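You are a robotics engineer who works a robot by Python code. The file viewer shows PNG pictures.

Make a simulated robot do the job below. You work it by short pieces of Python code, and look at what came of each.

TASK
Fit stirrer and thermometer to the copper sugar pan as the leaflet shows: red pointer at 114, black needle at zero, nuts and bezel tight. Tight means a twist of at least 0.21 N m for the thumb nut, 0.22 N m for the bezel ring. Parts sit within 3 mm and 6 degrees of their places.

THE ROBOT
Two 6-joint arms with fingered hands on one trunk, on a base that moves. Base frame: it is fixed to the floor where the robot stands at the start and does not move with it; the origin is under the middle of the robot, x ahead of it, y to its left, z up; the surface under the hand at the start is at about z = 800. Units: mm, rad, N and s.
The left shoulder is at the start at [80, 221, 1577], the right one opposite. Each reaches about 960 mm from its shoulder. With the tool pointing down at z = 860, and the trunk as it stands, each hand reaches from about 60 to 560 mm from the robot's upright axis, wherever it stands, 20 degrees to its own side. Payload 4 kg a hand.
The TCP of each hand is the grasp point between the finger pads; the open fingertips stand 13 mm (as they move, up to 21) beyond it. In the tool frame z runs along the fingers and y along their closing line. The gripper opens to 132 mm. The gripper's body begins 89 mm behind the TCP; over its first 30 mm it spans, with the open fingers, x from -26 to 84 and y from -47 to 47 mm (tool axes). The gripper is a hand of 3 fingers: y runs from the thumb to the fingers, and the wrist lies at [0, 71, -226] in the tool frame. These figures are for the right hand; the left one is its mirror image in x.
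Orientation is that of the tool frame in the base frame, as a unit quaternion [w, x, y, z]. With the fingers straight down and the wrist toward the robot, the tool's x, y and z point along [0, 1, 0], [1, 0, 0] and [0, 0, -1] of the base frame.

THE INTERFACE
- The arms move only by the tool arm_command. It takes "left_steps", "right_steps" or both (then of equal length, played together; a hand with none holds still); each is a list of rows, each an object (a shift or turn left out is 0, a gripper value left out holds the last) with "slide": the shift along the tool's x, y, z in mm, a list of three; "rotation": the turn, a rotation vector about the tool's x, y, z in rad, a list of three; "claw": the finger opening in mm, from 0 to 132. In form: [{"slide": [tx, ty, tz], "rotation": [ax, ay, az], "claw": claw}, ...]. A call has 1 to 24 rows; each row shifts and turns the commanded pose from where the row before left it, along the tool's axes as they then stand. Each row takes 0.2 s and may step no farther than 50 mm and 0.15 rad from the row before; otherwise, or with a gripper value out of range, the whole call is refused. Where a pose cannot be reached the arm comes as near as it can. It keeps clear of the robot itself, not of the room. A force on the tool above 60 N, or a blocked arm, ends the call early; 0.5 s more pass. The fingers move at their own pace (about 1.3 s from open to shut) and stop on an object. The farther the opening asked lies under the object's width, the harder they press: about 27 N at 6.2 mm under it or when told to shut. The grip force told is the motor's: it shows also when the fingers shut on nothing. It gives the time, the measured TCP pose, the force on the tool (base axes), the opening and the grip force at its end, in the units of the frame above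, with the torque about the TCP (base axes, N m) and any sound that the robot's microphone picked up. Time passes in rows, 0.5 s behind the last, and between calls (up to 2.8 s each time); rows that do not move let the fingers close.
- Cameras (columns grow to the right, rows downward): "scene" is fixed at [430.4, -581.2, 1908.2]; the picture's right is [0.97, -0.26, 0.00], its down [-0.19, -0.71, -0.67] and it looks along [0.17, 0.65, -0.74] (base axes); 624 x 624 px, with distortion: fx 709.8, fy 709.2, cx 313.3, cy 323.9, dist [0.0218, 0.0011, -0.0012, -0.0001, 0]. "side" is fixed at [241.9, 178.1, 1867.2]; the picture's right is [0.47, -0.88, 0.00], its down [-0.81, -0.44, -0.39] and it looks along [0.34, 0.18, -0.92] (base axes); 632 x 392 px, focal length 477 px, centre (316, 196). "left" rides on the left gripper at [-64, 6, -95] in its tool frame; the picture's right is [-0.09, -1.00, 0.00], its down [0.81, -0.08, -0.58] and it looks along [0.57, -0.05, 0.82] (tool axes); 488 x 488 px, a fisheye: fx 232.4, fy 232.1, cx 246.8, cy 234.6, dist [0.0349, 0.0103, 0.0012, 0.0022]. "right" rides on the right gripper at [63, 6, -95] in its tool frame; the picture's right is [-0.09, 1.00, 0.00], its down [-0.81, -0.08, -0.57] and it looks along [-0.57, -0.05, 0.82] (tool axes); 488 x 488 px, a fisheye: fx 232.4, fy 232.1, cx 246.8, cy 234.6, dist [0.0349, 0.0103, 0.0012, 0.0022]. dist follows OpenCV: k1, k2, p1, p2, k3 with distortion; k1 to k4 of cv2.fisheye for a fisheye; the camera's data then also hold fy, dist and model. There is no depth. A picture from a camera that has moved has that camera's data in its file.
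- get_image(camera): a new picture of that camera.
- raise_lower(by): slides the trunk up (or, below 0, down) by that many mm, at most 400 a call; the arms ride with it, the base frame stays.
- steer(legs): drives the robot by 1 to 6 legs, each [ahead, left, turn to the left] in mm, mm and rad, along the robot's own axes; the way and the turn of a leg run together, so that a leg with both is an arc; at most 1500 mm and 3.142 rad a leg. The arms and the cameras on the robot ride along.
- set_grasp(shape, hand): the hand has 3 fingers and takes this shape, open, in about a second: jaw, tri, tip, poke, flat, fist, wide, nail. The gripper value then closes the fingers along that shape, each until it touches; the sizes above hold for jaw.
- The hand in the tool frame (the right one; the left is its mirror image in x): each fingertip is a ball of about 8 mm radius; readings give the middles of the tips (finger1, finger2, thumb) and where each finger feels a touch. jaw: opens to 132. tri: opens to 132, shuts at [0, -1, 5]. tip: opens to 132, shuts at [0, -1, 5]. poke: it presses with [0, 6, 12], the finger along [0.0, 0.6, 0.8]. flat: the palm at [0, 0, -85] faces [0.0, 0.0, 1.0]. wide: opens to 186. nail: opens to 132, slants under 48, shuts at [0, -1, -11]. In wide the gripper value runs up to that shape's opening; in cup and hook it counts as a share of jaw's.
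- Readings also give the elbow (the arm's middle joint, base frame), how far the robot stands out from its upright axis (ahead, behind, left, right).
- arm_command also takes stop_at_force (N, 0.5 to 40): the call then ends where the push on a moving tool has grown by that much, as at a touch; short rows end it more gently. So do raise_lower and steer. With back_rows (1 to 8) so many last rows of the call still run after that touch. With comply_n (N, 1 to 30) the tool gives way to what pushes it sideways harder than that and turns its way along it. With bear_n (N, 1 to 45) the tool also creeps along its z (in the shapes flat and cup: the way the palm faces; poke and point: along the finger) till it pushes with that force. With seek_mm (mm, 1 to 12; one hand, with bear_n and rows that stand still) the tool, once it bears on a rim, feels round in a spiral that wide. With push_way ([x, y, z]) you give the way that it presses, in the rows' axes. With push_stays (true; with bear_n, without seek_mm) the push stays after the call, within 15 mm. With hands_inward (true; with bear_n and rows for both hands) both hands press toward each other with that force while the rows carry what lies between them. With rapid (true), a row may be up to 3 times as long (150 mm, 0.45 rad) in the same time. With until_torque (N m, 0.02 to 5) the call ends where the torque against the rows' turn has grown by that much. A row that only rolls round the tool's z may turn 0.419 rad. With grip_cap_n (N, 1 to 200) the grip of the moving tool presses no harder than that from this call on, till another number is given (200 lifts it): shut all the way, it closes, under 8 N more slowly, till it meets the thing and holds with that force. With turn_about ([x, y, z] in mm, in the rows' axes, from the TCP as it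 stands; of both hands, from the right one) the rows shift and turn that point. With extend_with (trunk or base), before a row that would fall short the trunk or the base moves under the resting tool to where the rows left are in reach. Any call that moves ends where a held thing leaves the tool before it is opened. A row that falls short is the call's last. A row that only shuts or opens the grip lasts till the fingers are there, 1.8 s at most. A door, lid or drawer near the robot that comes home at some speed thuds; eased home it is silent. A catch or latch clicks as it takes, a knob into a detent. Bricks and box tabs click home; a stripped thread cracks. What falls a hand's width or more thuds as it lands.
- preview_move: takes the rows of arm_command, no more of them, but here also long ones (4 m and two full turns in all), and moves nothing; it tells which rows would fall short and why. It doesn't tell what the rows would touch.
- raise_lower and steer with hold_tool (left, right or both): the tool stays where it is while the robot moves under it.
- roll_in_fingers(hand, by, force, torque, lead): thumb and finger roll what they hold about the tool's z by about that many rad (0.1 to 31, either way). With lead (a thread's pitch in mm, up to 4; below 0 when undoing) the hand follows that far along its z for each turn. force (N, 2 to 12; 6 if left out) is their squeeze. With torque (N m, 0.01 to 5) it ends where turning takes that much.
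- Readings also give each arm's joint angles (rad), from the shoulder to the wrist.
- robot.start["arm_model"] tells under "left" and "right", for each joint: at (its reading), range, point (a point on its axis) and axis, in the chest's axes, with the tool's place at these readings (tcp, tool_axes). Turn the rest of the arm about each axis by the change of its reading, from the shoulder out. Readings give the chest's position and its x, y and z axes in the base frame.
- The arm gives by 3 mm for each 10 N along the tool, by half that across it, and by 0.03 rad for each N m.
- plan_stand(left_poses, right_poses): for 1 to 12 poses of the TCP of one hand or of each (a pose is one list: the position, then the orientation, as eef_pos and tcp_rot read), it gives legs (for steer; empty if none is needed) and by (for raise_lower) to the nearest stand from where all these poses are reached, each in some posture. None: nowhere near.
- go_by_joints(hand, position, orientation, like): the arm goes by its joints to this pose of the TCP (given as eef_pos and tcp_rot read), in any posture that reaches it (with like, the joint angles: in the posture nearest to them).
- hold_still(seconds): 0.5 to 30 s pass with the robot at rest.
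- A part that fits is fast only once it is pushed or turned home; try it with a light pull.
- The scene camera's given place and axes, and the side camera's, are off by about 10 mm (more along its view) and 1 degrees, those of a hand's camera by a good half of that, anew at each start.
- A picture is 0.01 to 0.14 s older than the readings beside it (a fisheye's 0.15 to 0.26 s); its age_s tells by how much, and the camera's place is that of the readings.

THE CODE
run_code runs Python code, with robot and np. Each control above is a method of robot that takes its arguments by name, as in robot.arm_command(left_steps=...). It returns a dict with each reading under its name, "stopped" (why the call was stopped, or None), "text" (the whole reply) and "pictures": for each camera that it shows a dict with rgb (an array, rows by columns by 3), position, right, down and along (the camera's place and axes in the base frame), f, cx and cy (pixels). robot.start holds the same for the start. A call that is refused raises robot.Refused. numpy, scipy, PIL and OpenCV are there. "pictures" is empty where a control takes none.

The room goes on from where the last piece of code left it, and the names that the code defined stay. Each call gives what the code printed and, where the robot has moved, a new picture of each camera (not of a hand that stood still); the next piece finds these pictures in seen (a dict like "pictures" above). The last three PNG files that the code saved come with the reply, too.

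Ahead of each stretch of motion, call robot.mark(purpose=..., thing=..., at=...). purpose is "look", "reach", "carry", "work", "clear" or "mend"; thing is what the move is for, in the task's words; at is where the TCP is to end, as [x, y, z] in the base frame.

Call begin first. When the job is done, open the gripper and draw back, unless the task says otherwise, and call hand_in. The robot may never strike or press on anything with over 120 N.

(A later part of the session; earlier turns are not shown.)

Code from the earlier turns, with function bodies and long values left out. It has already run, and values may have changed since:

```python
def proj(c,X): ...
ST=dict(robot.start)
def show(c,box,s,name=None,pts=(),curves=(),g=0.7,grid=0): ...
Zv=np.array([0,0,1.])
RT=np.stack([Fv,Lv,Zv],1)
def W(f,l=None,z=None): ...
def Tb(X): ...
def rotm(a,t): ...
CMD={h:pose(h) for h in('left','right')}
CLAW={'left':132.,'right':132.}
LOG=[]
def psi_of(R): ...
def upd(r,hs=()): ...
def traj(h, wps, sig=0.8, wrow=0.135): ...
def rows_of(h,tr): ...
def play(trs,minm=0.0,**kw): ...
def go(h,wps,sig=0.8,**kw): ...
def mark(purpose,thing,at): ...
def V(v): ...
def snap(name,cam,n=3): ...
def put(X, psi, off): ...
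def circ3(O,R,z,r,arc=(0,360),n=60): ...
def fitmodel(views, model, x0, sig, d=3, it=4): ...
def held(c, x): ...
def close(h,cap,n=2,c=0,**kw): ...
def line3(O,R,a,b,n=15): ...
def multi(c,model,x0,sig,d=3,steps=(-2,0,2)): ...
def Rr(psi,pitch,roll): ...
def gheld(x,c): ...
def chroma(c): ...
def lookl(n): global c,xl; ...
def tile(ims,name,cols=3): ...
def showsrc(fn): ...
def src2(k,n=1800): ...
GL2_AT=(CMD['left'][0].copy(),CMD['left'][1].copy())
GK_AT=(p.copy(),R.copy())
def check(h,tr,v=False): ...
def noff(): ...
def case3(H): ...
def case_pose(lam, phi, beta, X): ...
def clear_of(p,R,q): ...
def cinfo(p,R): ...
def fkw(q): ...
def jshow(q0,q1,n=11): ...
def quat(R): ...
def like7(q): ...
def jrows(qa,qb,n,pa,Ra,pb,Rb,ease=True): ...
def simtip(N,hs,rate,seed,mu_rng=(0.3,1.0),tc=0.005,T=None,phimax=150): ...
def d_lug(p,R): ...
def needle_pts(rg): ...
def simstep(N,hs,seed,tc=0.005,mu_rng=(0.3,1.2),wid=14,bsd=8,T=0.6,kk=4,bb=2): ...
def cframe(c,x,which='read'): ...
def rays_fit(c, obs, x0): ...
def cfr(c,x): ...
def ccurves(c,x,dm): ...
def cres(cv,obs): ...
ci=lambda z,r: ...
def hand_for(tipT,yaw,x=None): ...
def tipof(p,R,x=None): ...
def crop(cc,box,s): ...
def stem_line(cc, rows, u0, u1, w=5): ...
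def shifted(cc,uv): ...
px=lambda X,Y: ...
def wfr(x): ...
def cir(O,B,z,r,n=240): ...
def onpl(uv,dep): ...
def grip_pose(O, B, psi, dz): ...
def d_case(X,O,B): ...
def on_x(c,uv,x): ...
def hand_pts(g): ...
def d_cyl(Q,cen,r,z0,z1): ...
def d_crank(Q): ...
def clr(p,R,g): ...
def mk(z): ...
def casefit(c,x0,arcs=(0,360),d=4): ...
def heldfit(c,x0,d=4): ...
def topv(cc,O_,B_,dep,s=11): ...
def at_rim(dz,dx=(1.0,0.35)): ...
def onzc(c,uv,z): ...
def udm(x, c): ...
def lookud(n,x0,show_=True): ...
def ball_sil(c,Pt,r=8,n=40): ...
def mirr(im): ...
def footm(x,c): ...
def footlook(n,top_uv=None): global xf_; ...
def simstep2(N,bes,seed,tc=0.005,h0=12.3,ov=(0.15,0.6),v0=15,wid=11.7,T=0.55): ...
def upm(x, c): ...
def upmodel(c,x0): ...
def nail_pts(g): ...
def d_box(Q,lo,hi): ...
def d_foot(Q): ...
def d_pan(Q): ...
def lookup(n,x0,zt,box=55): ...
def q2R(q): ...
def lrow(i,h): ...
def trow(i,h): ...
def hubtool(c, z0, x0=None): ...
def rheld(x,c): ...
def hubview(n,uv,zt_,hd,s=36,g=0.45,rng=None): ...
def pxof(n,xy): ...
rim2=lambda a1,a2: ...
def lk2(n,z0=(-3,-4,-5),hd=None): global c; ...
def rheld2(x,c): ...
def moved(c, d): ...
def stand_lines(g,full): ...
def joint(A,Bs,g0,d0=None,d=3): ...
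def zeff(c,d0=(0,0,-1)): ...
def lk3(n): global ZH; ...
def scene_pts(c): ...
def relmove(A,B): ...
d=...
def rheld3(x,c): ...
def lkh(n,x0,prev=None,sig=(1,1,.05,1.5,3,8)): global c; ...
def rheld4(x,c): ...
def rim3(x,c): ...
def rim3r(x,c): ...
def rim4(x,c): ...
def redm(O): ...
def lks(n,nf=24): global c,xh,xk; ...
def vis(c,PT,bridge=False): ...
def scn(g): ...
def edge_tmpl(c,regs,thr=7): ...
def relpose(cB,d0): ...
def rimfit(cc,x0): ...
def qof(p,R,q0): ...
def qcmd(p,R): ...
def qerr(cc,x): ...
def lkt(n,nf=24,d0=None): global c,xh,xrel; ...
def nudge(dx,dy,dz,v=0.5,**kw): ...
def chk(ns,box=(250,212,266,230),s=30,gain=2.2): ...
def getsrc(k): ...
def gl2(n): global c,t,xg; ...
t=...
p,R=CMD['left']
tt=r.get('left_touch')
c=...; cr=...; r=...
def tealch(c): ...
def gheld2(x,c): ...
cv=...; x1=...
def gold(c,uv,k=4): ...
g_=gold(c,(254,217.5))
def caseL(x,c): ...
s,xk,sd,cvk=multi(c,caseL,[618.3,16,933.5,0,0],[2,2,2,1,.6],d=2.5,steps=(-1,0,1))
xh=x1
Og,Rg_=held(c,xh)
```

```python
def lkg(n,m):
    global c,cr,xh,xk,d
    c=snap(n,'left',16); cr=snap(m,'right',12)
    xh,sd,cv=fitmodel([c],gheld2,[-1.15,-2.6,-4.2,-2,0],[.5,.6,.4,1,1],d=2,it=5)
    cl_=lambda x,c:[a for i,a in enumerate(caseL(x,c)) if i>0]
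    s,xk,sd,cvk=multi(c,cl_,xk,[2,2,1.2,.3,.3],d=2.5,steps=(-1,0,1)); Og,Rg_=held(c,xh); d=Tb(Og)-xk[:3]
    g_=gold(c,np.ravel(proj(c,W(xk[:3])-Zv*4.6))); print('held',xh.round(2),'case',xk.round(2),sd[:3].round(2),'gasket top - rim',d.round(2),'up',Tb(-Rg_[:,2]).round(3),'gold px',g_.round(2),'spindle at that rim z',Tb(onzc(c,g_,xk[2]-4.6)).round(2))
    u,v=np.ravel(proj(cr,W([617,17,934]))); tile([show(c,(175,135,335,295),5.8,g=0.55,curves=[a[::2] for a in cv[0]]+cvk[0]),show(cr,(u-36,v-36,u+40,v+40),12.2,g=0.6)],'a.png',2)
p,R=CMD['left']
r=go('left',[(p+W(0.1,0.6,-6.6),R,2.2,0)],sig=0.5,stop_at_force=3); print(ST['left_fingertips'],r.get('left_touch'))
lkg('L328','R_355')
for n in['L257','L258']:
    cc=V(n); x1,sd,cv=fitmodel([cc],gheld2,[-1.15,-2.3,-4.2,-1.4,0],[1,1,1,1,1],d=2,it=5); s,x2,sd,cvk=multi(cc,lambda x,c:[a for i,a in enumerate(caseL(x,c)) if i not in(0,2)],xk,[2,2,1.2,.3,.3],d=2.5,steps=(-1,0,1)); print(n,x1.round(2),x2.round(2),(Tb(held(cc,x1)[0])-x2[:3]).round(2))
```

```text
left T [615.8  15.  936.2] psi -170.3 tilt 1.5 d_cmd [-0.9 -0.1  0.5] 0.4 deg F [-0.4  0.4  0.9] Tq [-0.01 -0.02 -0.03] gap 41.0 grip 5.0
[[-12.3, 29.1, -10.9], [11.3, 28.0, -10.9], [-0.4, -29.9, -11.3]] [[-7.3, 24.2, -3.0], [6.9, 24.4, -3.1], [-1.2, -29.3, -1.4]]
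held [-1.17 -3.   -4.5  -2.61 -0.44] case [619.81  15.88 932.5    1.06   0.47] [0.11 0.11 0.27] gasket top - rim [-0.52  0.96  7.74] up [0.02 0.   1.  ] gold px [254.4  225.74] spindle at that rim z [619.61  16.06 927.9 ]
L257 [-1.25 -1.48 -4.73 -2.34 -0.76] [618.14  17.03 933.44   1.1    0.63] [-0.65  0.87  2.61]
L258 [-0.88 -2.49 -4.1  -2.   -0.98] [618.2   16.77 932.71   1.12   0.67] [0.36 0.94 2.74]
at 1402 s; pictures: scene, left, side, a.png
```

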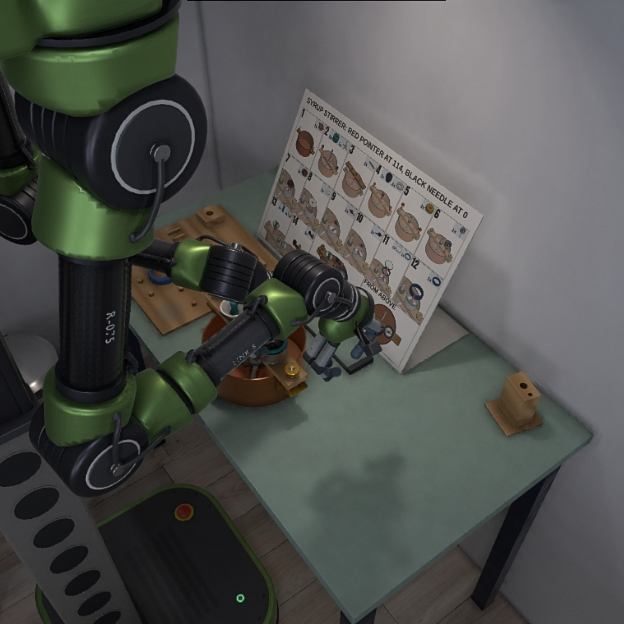

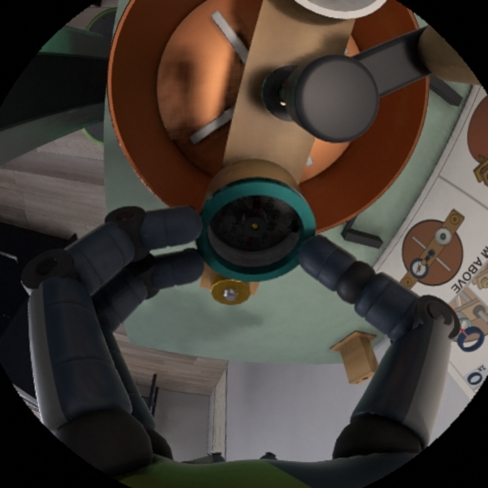

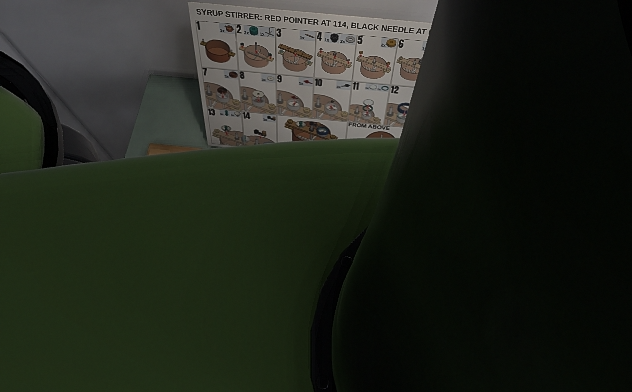

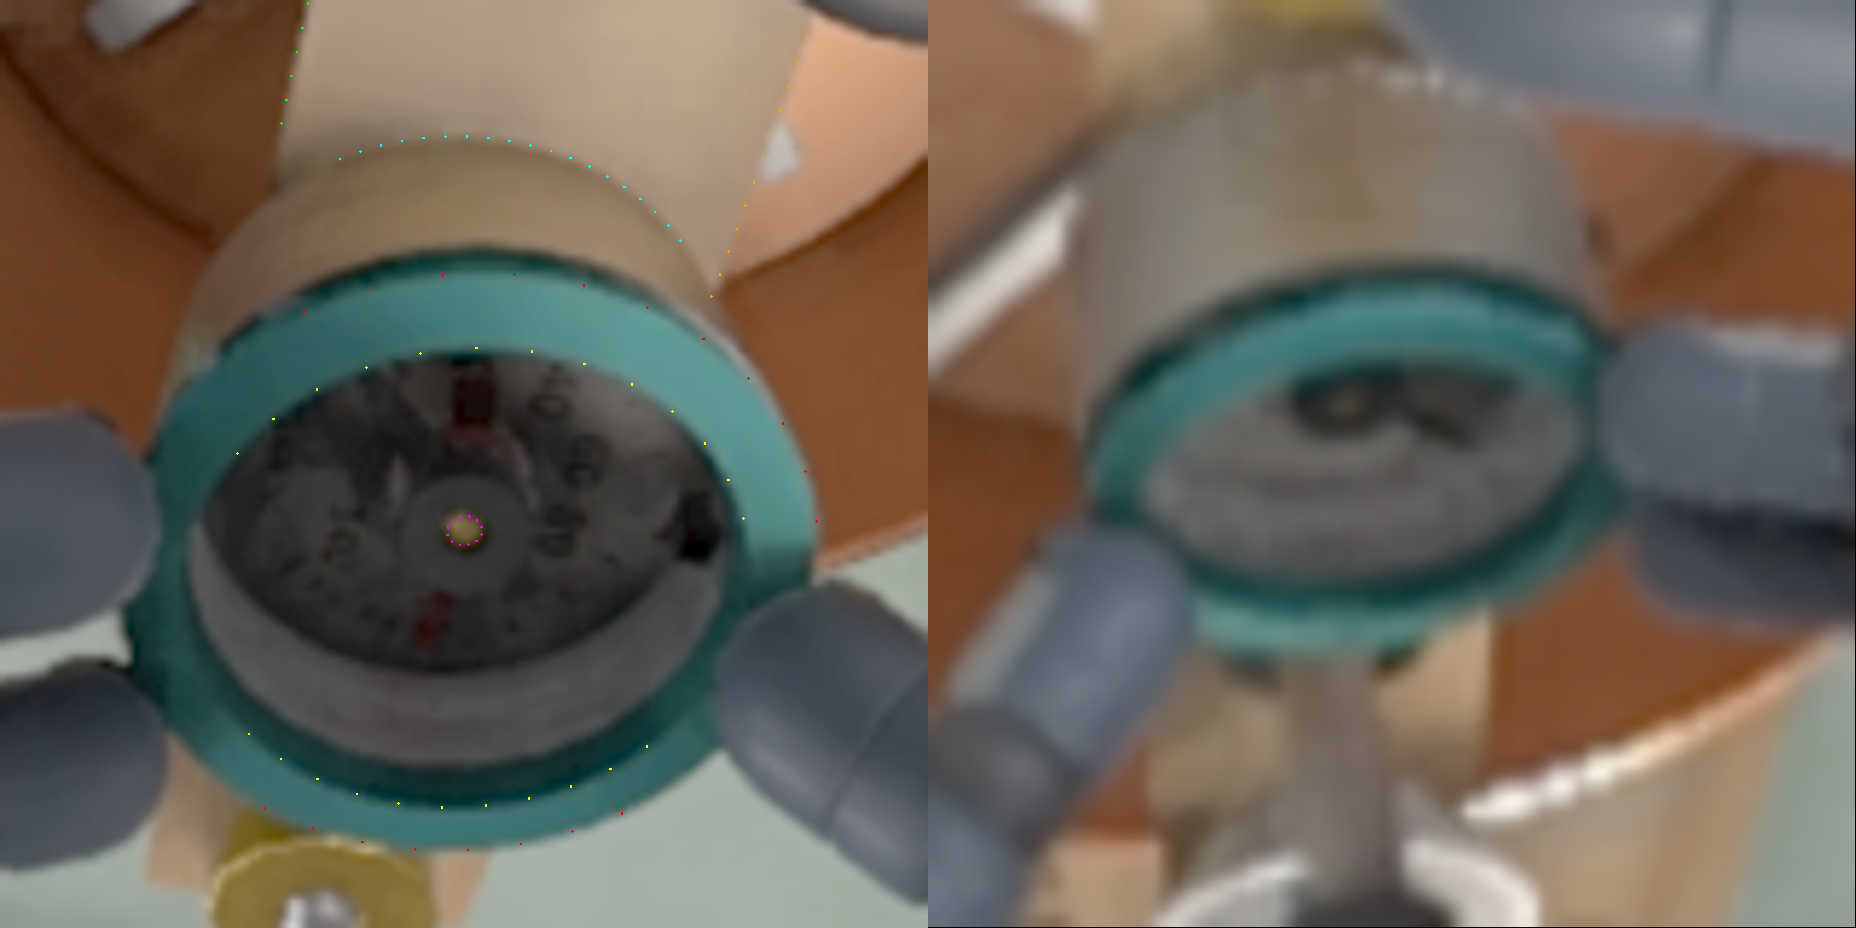

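```python
p,R=CMD['left']
r=go('left',[(p+W(0.25,0,-5.9),R,0.9,0)],sig=0.3,stop_at_force=2.5); print(ST['left_fingertips'],r.get('left_touch'))
lkg('L329','R_356')
```

```text
STOPPED: stopped in row 7 (left hand): the force on the tool changed by as much as was asked; the commanded pose now lies on the row's line, as far along as the tool got
left T [617.   14.4 933.3] psi -170.1 tilt 1.5 d_cmd [0. 0. 0.] 0.0 deg F [ 0.5 -0.1  0.2] Tq [0.02 0.   0.  ] gap 41.2 grip 5.0
[[-12.3, 29.1, -10.9], [12.6, 28.7, -11.0], [-0.1, -30.2, -12.1]] [[-10.2, 23.6, -4.7], [7.1, 24.7, -2.9], [-1.4, -30.2, -0.6]]
held [-0.79 -2.76 -4.4  -3.15 -3.48] case [620.19  14.87 932.91   1.03   0.29] [0.11 0.11 0.26] gasket top - rim [-0.7   0.81  4.85] up [ 0.04 -0.05  1.  ] gold px [254.56 229.22] spindle at that rim z [619.99  15.07 928.31]
at 1404 s; pictures: scene, side, a.png
```

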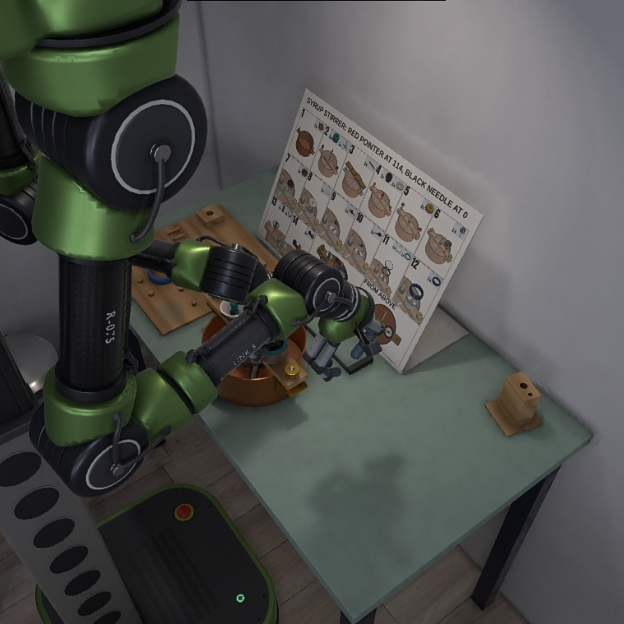

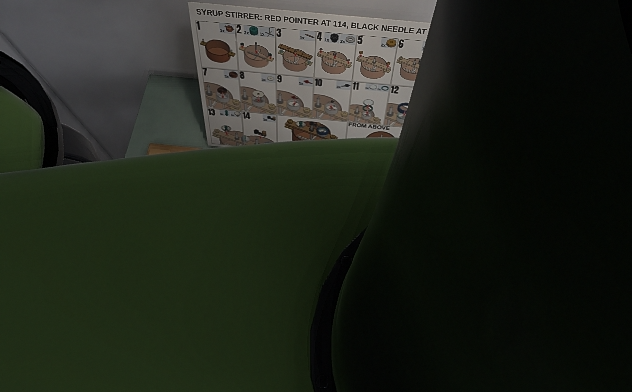

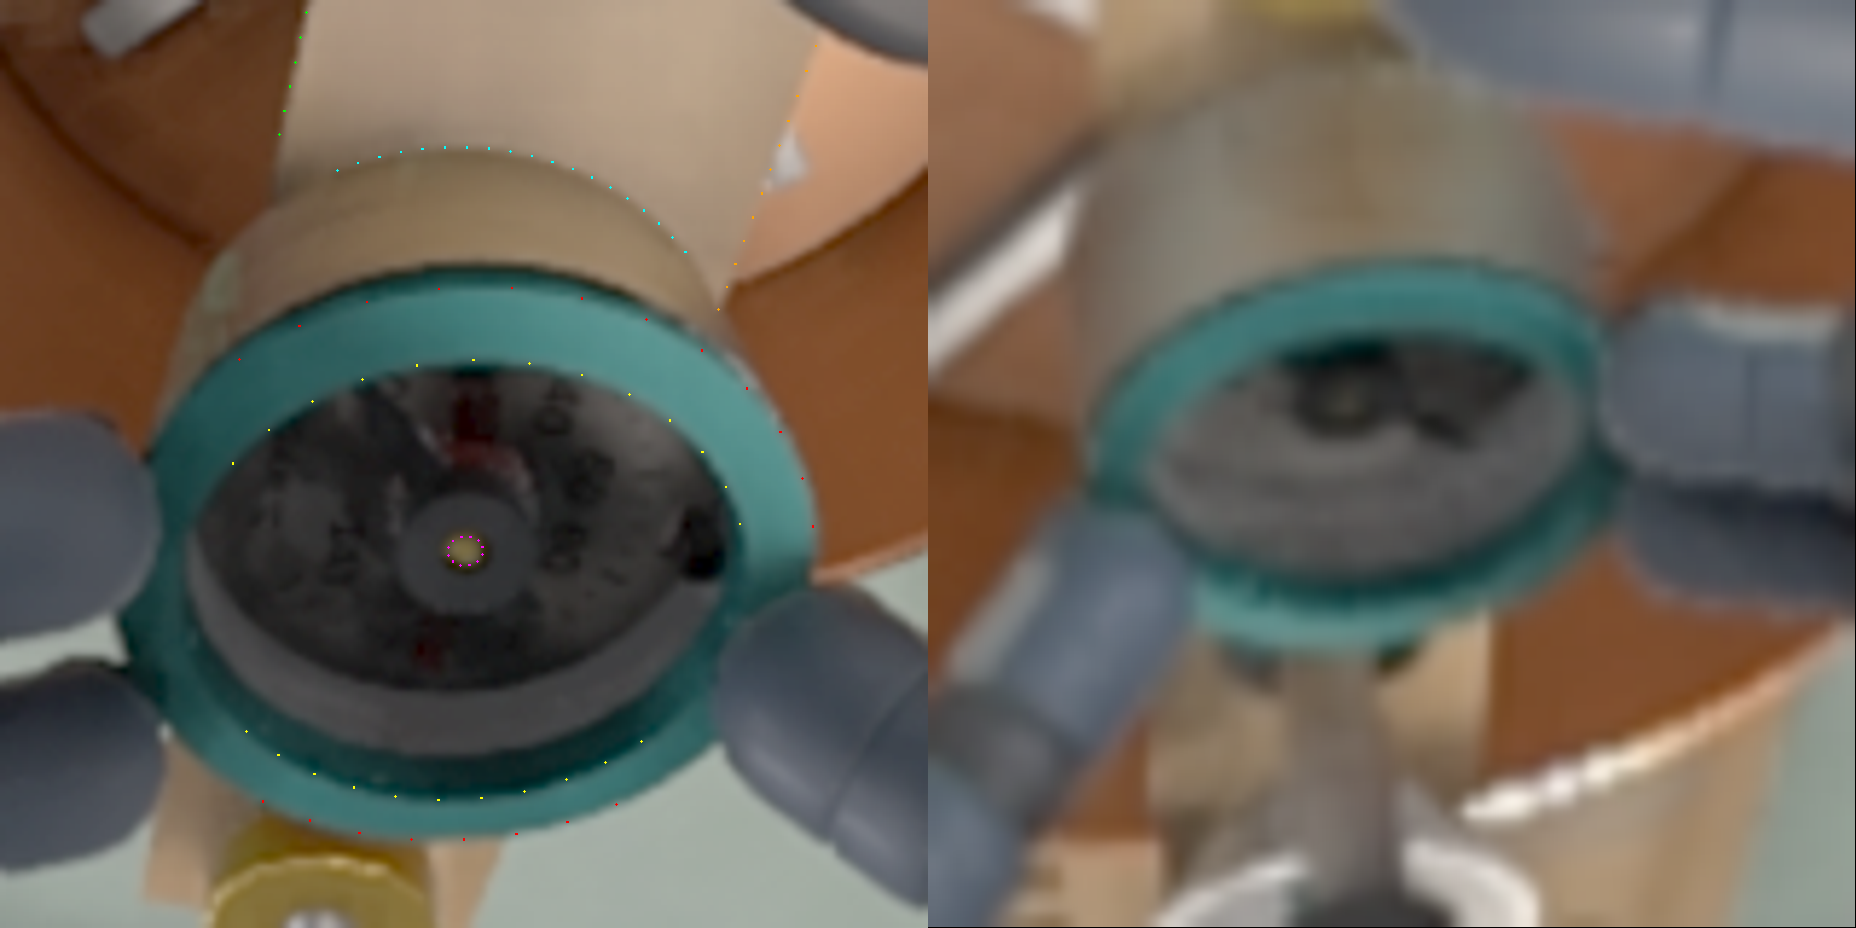

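```python
p,R=CMD['left']
r=go('left',[(p+W(0.6,-0.8,0),R,0.5,0),(p+W(0.6,-0.8,-2.9),R,0.8,0)],sig=0.3,stop_at_force=3); print(ST['left_fingertips'],r.get('left_touch'))
lkg('L330','R_357')
```

```text
left T [616.9  12.7 930.7] psi -170.2 tilt 1.5 d_cmd [-0.7 -0.9  0.3] 0.1 deg F [0.5 0.1 0.5] Tq [ 0.02 -0.01 -0.01] gap 41.2 grip 4.5
[[-12.3, 29.1, -10.9], [12.6, 28.7, -11.0], [-0.1, -30.2, -12.1]] [[-9.4, 25.1, -3.6], [7.2, 25.0, -2.6], [-0.8, -29.6, -0.7]]
held [-0.9  -2.63 -4.5  -2.97 -2.12] case [620.38  14.82 931.94   1.     0.25] [0.11 0.11 0.25] gasket top - rim [-0.44  0.14  3.02] up [ 0.03 -0.02  1.  ] gold px [254.6  229.92] spindle at that rim z [620.26  15.12 927.34]
at 1406 s; pictures: scene, side, a.png
```

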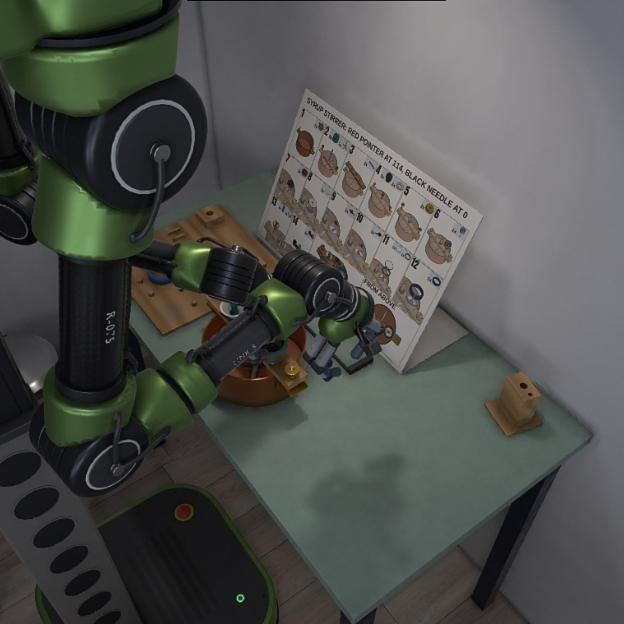

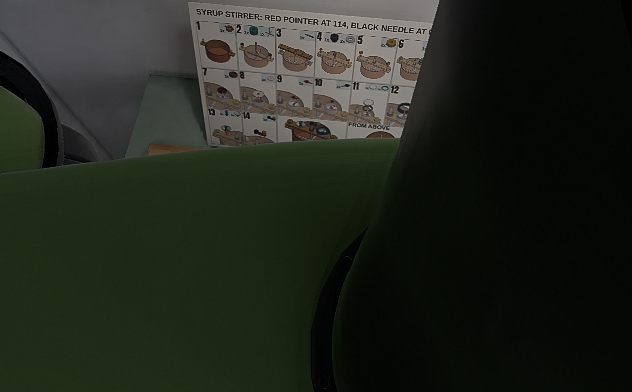

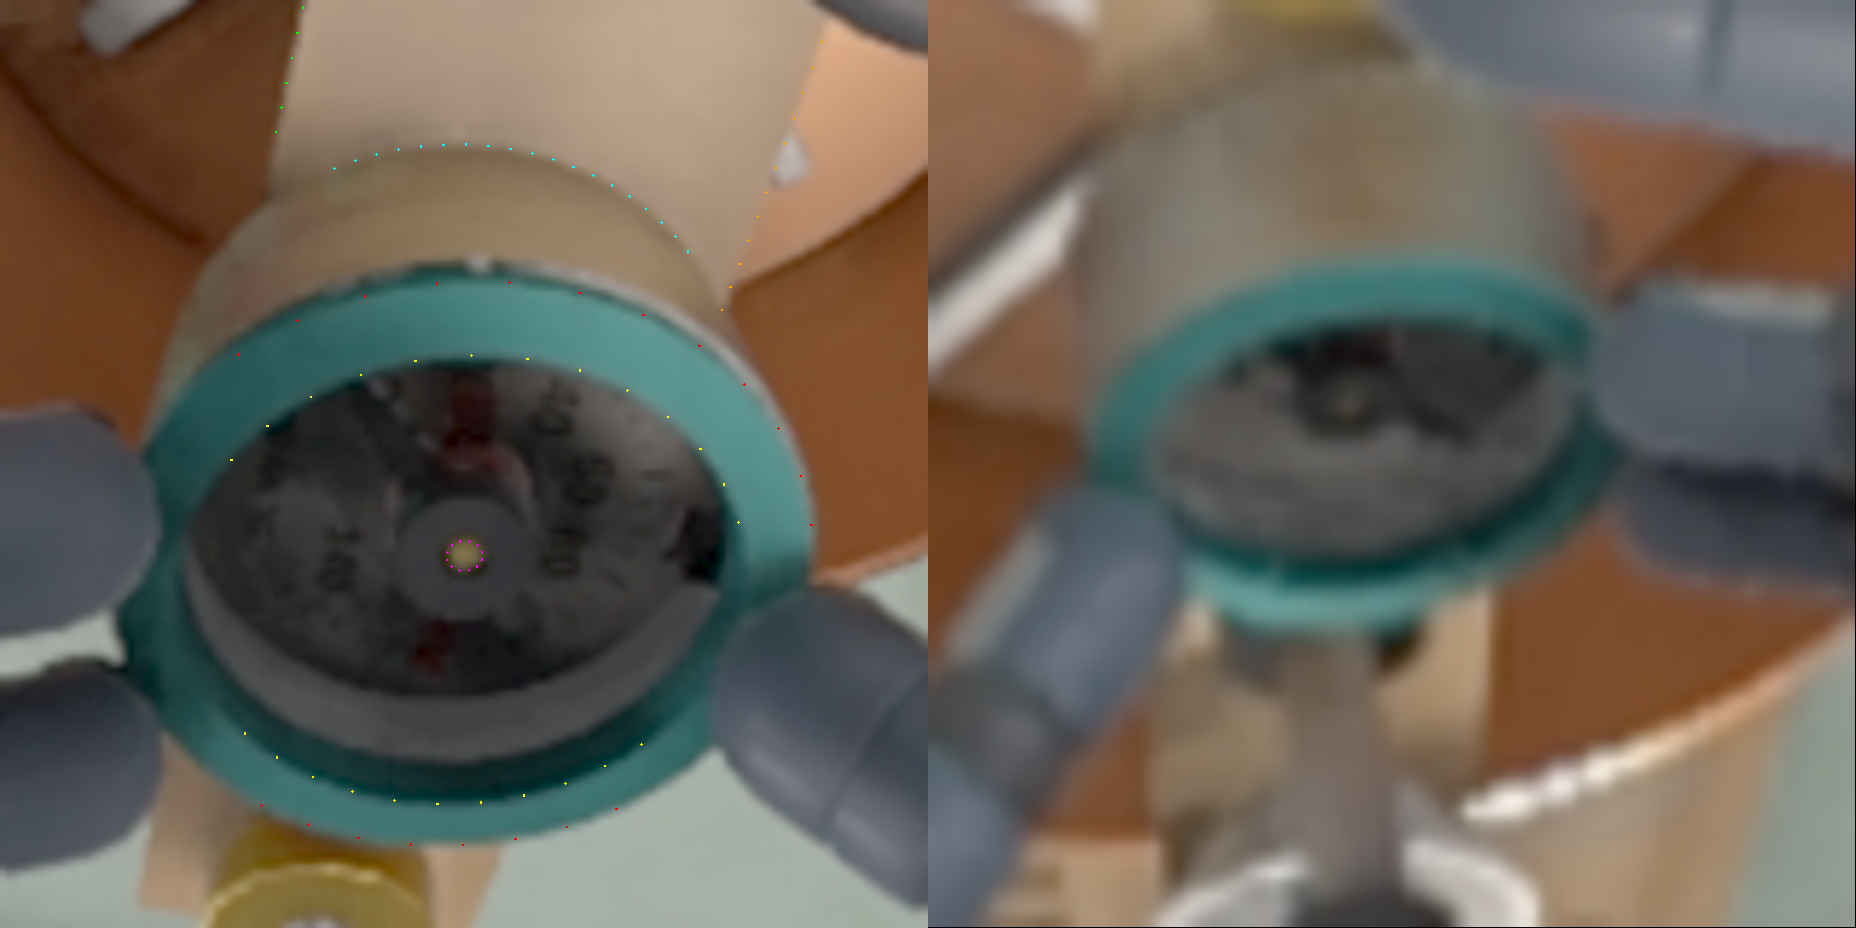

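```python
print([(i,e['clock'],e['heard']) for i,e in enumerate(LOG) if e.get('heard')])
p,R=CMD['left']
t=traj('left',[(p+W(0,0,-1.5),R,0.7,0)],0.3); r=upd(robot.arm_command(left_steps=rows_of('left',t)+[{},{}])); CMD['left']=(t[-1][0],t[-1][1]); print(r.get('left_mean force'),ST['left_fingertips'],r.get('left_touch'),r.get('heard'))
lkg('L331','R_358')
```

```text
[(392, 951.4, 'snap'), (484, 1142.0, 'snap, snap'), (536, 1228.0, 'pop'), (597, 1348.5, 'thud'), (617, 1384.5, 'snap')]
[-1.06, 0.24, 3.03] [[-12.3, 29.1, -10.9], [12.6, 28.7, -11.0], [0.2, -28.7, -11.5]] [[-8.6, 24.7, -2.7], [6.9, 24.7, -3.4], [-1.3, -28.6, -2.3]] None
held [-0.99 -2.28 -4.7  -2.67 -0.63] case [619.96  14.75 931.41   1.     0.17] [0.12 0.11 0.27] gasket top - rim [-0.39  0.23  2.24] up [0.02 0.   1.  ] gold px [254.11 231.02] spindle at that rim z [619.97  15.08 926.81]
at 1407 s; pictures: scene, side, a.png
```

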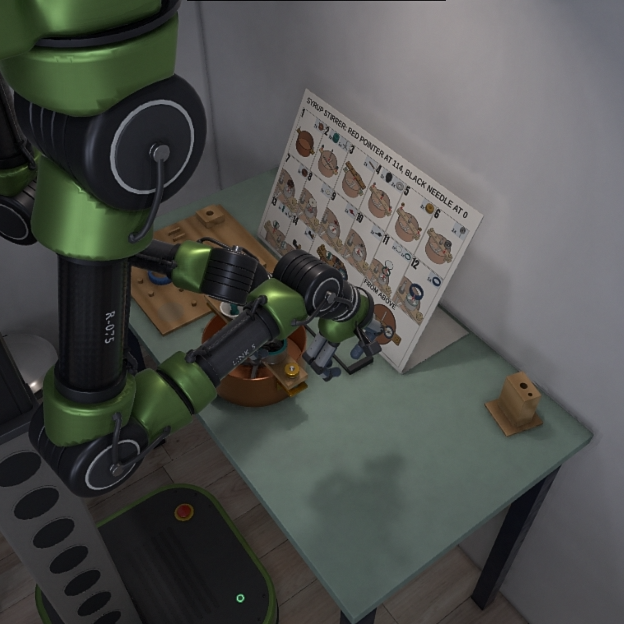

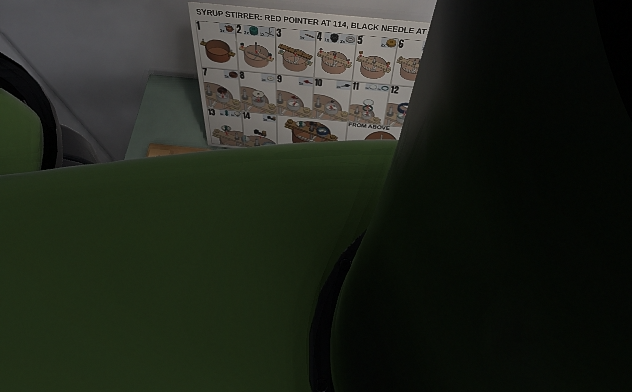

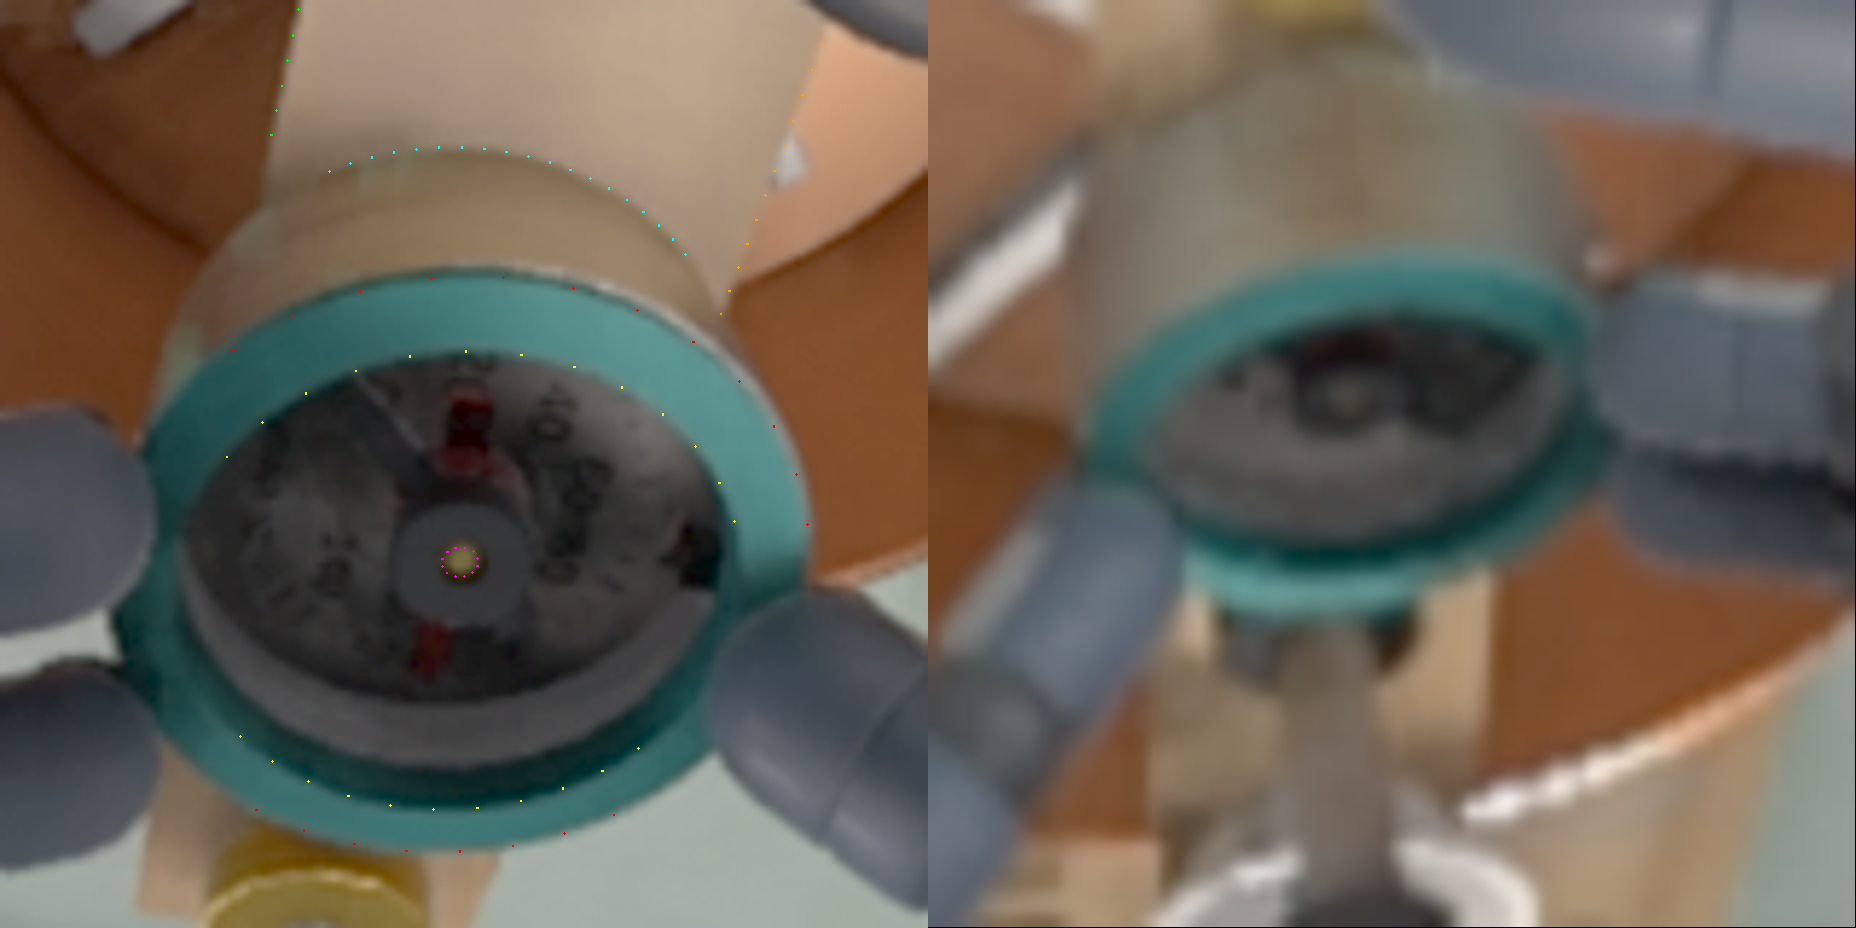

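```python
import re
print([(i,e['clock'],m) for i,e in enumerate(LOG) for m in re.findall(r'heard: ([^\n]*)',e['text'])], LOG[0]['clock'])
GKS_AT=(CMD['left'][0].copy(),CMD['left'][1].copy()); p,R=GKS_AT
mark('clear','teal gasket ring',p+Zv*14)
r=upd(robot.arm_command(left_steps=[{'claw':48,'slide':[float(v) for v in R.T@(Zv*0.7)]}])); CLAW['left']=48; CMD['left']=(p+Zv*0.7,R); print(r.get('left_touch'),r['left_wrist_force'])
pG,RG=GL2_AT; pG=pG+W(1.8,1.0,0)
wps=[(p+Zv*12,R,5,48),(W(611,22,992),R,22,48),(W(592,90,1006),Rr(198,1.4,.3),32,48),(W(555,215,988),Rr(208,1.4,.3),34,48),(W(546,290,905),Rr(215,1.4,.3),32,48),(pG+Zv*35,RG,22,48),(pG+Zv*9,RG,9,48)]
tr=traj('left',wps,0.9); print(len(tr),check('left',tr))
mark('mend','glass',pG)
r=play({'left':tr},minm=0.05); print(ST['left_fingertips'],r.get('left_touch'))
c=snap('L332','left',20); cq=chroma(c); cr=snap('R_359','right',16); a0=psi_of(c['tool'][1])-90
glm3=lambda x,c:[circ3(W(x[:3]),RT,-2.2,27.95,[(a0-60,a0+60)],n=72),circ3(W(x[:3]),RT,0,27.95,[(a0+120,a0+240)],n=72)]
s,xl,sd,cvl=multi(cq,glm3,[550.7,304.5,814.5],[2,2,2],d=3,steps=(-2,0,2)); p,R=c['tool']; t=(W(xl)-p)@R; print(xl.round(2),sd.round(2),'tool',t.round(2))
u,v=np.ravel(proj(cr,W([617,17,934])))
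tile([show(c,(175,140,335,290),4,g=0.55,curves=[a[::2] for a in cvl[0]]),show(cq,(175,140,335,290),4,g=1),show(cr,(u-36,v-36,u+44,v+39),8,g=0.6)],'a.png',3)
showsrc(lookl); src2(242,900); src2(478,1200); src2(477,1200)
```

```text
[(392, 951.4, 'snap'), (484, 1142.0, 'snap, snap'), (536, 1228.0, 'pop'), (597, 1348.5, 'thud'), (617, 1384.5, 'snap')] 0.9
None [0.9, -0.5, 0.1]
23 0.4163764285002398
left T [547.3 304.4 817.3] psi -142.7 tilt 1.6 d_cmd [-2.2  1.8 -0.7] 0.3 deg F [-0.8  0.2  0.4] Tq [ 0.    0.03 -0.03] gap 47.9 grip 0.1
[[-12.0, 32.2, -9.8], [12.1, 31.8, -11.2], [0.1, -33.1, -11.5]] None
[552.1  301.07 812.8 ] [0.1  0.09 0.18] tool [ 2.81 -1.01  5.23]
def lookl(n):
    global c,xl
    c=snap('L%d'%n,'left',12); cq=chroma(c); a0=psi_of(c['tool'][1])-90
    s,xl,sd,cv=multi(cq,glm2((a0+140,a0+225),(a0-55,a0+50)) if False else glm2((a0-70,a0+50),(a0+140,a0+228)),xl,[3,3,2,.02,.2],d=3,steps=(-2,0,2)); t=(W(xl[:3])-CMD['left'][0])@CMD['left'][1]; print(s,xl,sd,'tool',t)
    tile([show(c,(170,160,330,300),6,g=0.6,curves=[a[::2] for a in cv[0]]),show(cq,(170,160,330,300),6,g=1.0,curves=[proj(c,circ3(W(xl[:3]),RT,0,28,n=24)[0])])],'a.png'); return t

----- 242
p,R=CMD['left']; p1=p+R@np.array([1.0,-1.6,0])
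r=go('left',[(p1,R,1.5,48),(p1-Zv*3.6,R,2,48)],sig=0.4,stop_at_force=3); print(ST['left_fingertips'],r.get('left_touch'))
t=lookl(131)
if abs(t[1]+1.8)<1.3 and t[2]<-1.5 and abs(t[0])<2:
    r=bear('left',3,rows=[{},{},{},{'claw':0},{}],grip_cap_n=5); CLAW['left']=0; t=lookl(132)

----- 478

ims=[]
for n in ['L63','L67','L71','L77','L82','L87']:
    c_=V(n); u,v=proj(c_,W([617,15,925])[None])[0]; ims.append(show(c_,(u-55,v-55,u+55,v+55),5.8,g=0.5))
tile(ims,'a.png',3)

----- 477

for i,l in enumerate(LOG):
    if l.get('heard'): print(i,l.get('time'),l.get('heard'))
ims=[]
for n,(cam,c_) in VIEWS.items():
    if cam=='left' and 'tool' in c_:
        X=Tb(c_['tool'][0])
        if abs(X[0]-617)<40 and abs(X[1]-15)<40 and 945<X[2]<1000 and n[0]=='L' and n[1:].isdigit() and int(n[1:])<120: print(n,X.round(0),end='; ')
at 1413 s; pictures: scene, left, side, a.png
```

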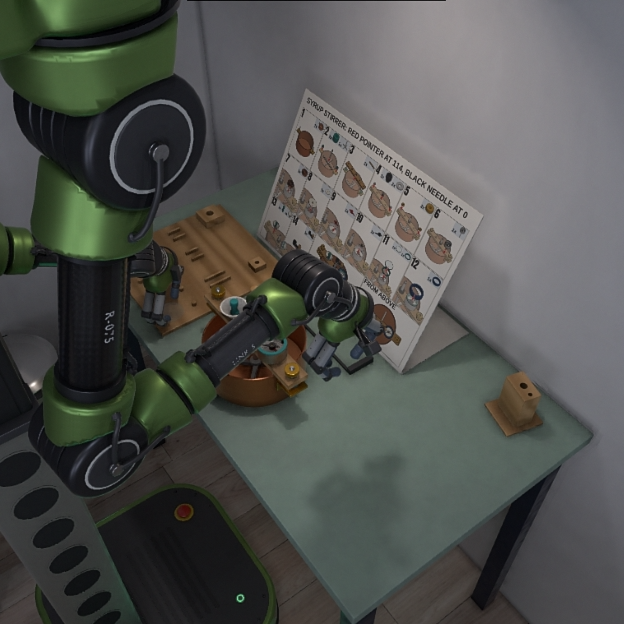

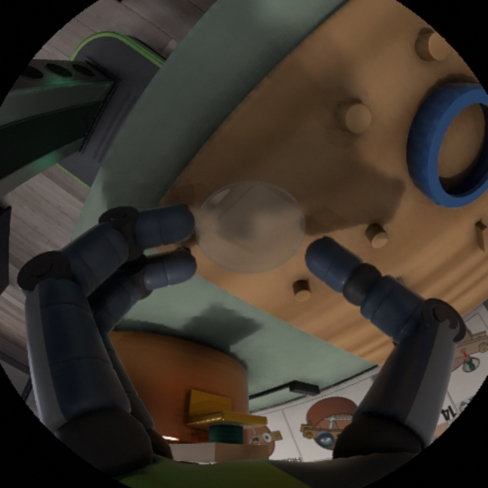

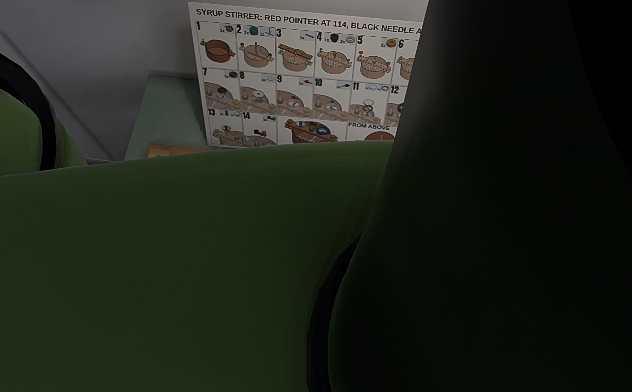

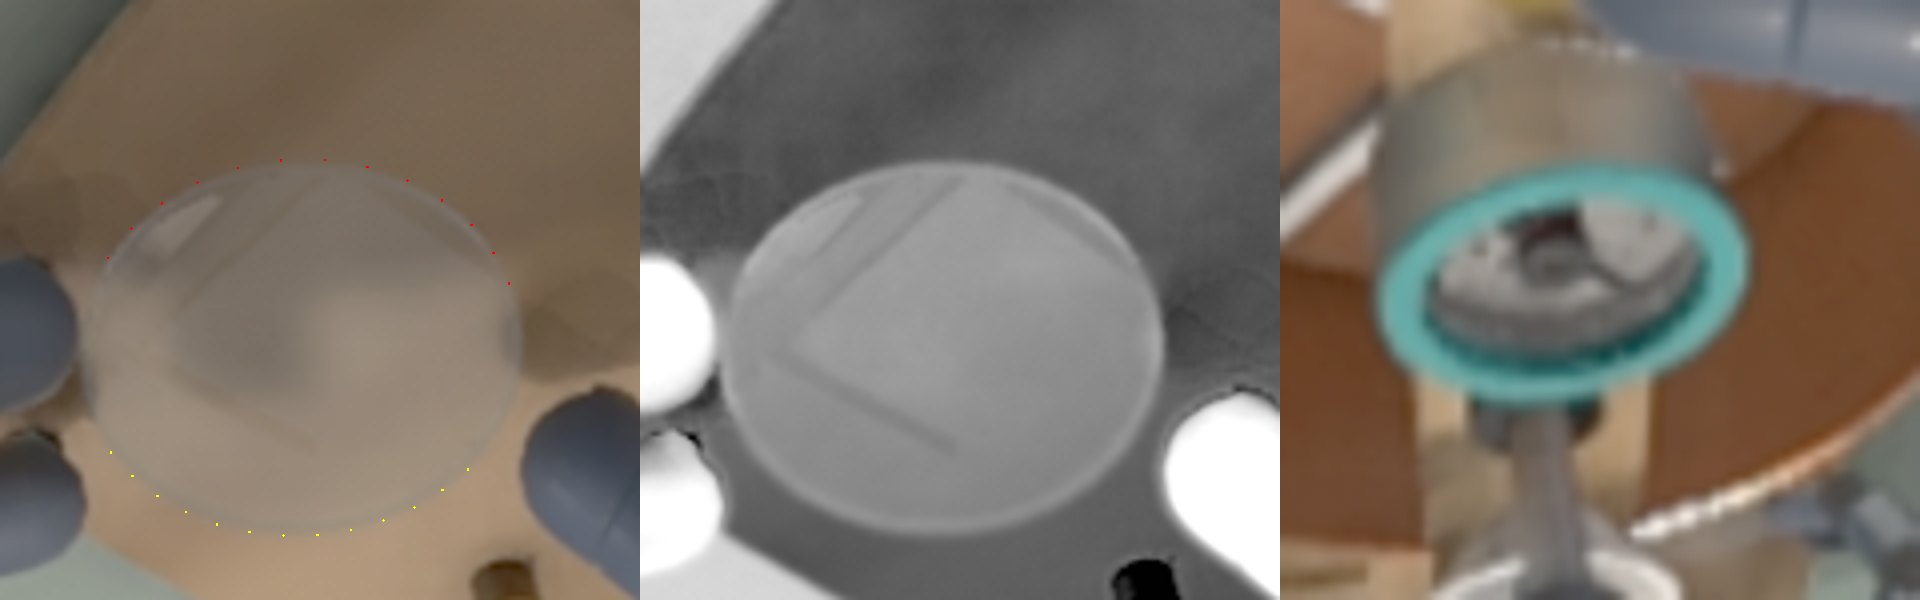

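```python
def lkl(n):
    global c,xl,t
    c=snap(n,'left',16); cq=chroma(c); a0=psi_of(c['tool'][1])-90
    m_=lambda x,c:[circ3(W(x[:3]),RT,-2.2,27.95,[(a0-48,a0+48)],n=72),circ3(W(x[:3]),RT,0,27.95,[(a0+140,a0+222)],n=72)]
    s,xl,sd,cvl=multi(cq,m_,xl,[2,2,2],d=3,steps=(-2,0,2)); p,R=c['tool']; t=(W(xl)-p)@R; print(xl.round(2),sd.round(2),'tool',t.round(2))
    tile([show(c,(175,150,335,295),5,g=0.55,curves=[a[::2] for a in cvl[0]]),show(cq,(175,150,335,295),5,g=1)],'a.png',2); return t
p,R=CMD['left']; p1=p+R@(t-np.array([-0.6,-1.6,-1.2]))
r=go('left',[(p1+Zv*3.5,R,2.2,48),(p1,R,1.5,48)],sig=0.4,stop_at_force=3); print(ST['left_fingertips'],r.get('left_touch'))
t=lkl('L333')
for i in range(262,275): lrow(i,'left')
```

```text
left T [550.2 300.8 812. ] psi -142.7 tilt 1.6 d_cmd [-1.   1.1  0.4] 0.3 deg F [-0.2  0.6  0.1] Tq [-0.03 -0.01  0.  ] gap 47.9 grip 0.2
[[-12.0, 32.2, -9.8], [12.1, 31.8, -11.2], [0.1, -33.1, -11.5]] None
[551.59 301.8  813.07] [0.12 0.1  0.18] tool [-1.49 -1.65 -1.47]
262 702.5 [617.6  18.2 933.1] psi 48 [ 2.4 -0.9] gap 40.6 nail F [0.7, 0.2, 1.7] touch [[-7.7, 25.6, -3.2], [8.9, 23.8, -3.9], [-3.0, -29.2, -1.8]] STOP []
263 704.4 [617.8  17.  930.8] psi 47 [ 2.3 -1. ] gap 40.6 nail F [0.3, 0.2, 0.4] touch [[-8.7, 25.2, -4.4], [8.9, 24.7, -3.9], [-3.3, -29.4, -2.3]]  []
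264 705.9 [617.7  17.5 930.5] psi 47 [ 2.2 -1. ] gap 42.2 nail F [-0.2, -0.4, 1.9] touch [[-8.9, 25.2, -3.6], [9.1, 24.2, -4.4], [-3.7, -28.8, -2.3]] STOP []
265 707.1 [617.6  17.4 930.2] psi 47 [ 2.3 -0.9] gap 46.8 nail F [-0.03, -0.77, 1.21] touch [None, [8.3, 26.4, -3.8], None]  []
266 709.0 [621.1  24.2 960.5] psi 50 [0.  0.2] gap 47.9 nail F [-1.0, 0.6, 0.8] touch None  []
267 713.4 [611.7 497.2 827.3] psi 112 [1.1 0.4] gap 47.9 nail F [0.3, -0.6, 0.1] touch None  []
268 715.5 [611.2 497.6 812.7] psi 112 [1.1 0.4] gap 47.9 nail F [1.1, 0.4, 0.5] touch None  []
269 716.7 [609.8 496.1 810.4] psi 112 [1.3 0.3] gap 47.9 nail F [0.2, 1.0, -0.6] touch None  []
270 717.8 [610.7 497.2 806.7] psi 112 [1.1 0.3] gap 47.8 nail F [-0.39, 0.35, 0.79] touch [[-13.8, 28.0, -1.8], [9.8, 27.4, -2.1], None]  []
271 718.9 [610.6 497.5 807. ] psi 112 [1.4 0.3] gap 40.9 nail F [-0.07, 0.36, 4.46] touch [[-8.7, 24.4, -3.5], [9.3, 23.7, -3.8], [-0.7, -27.7, -3.3]]  []
272 720.5 [609.4 496.3 832.2] psi 112 [1.2 0.4] gap 40.3 nail F [0.3, 0.3, 0.5] touch [[-7.2, 24.9, -4.1], [8.5, 24.0, -4.6], [-1.2, -28.1, -2.0]]  []
273 724.3 [618.4 203.3 976.8] psi 77 [0. 0.] gap 40.2 nail F [0.6, -0.6, 1.2] touch [[-9.8, 25.5, -4.1], [8.8, 23.7, -3.8], [-1.1, -27.5, -2.4]]  []
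274 727.2 [618.2  18.1 942.2] psi 48 [2.4 1.7] gap 40.2 nail F [-0.3, -1.1, 0.3] touch [[-9.1, 25.1, -4.7], [9.1, 22.5, -3.8], [-0.7, -27.8, -1.8]]  []
at 1415 s; pictures: scene, left, side, a.png
```

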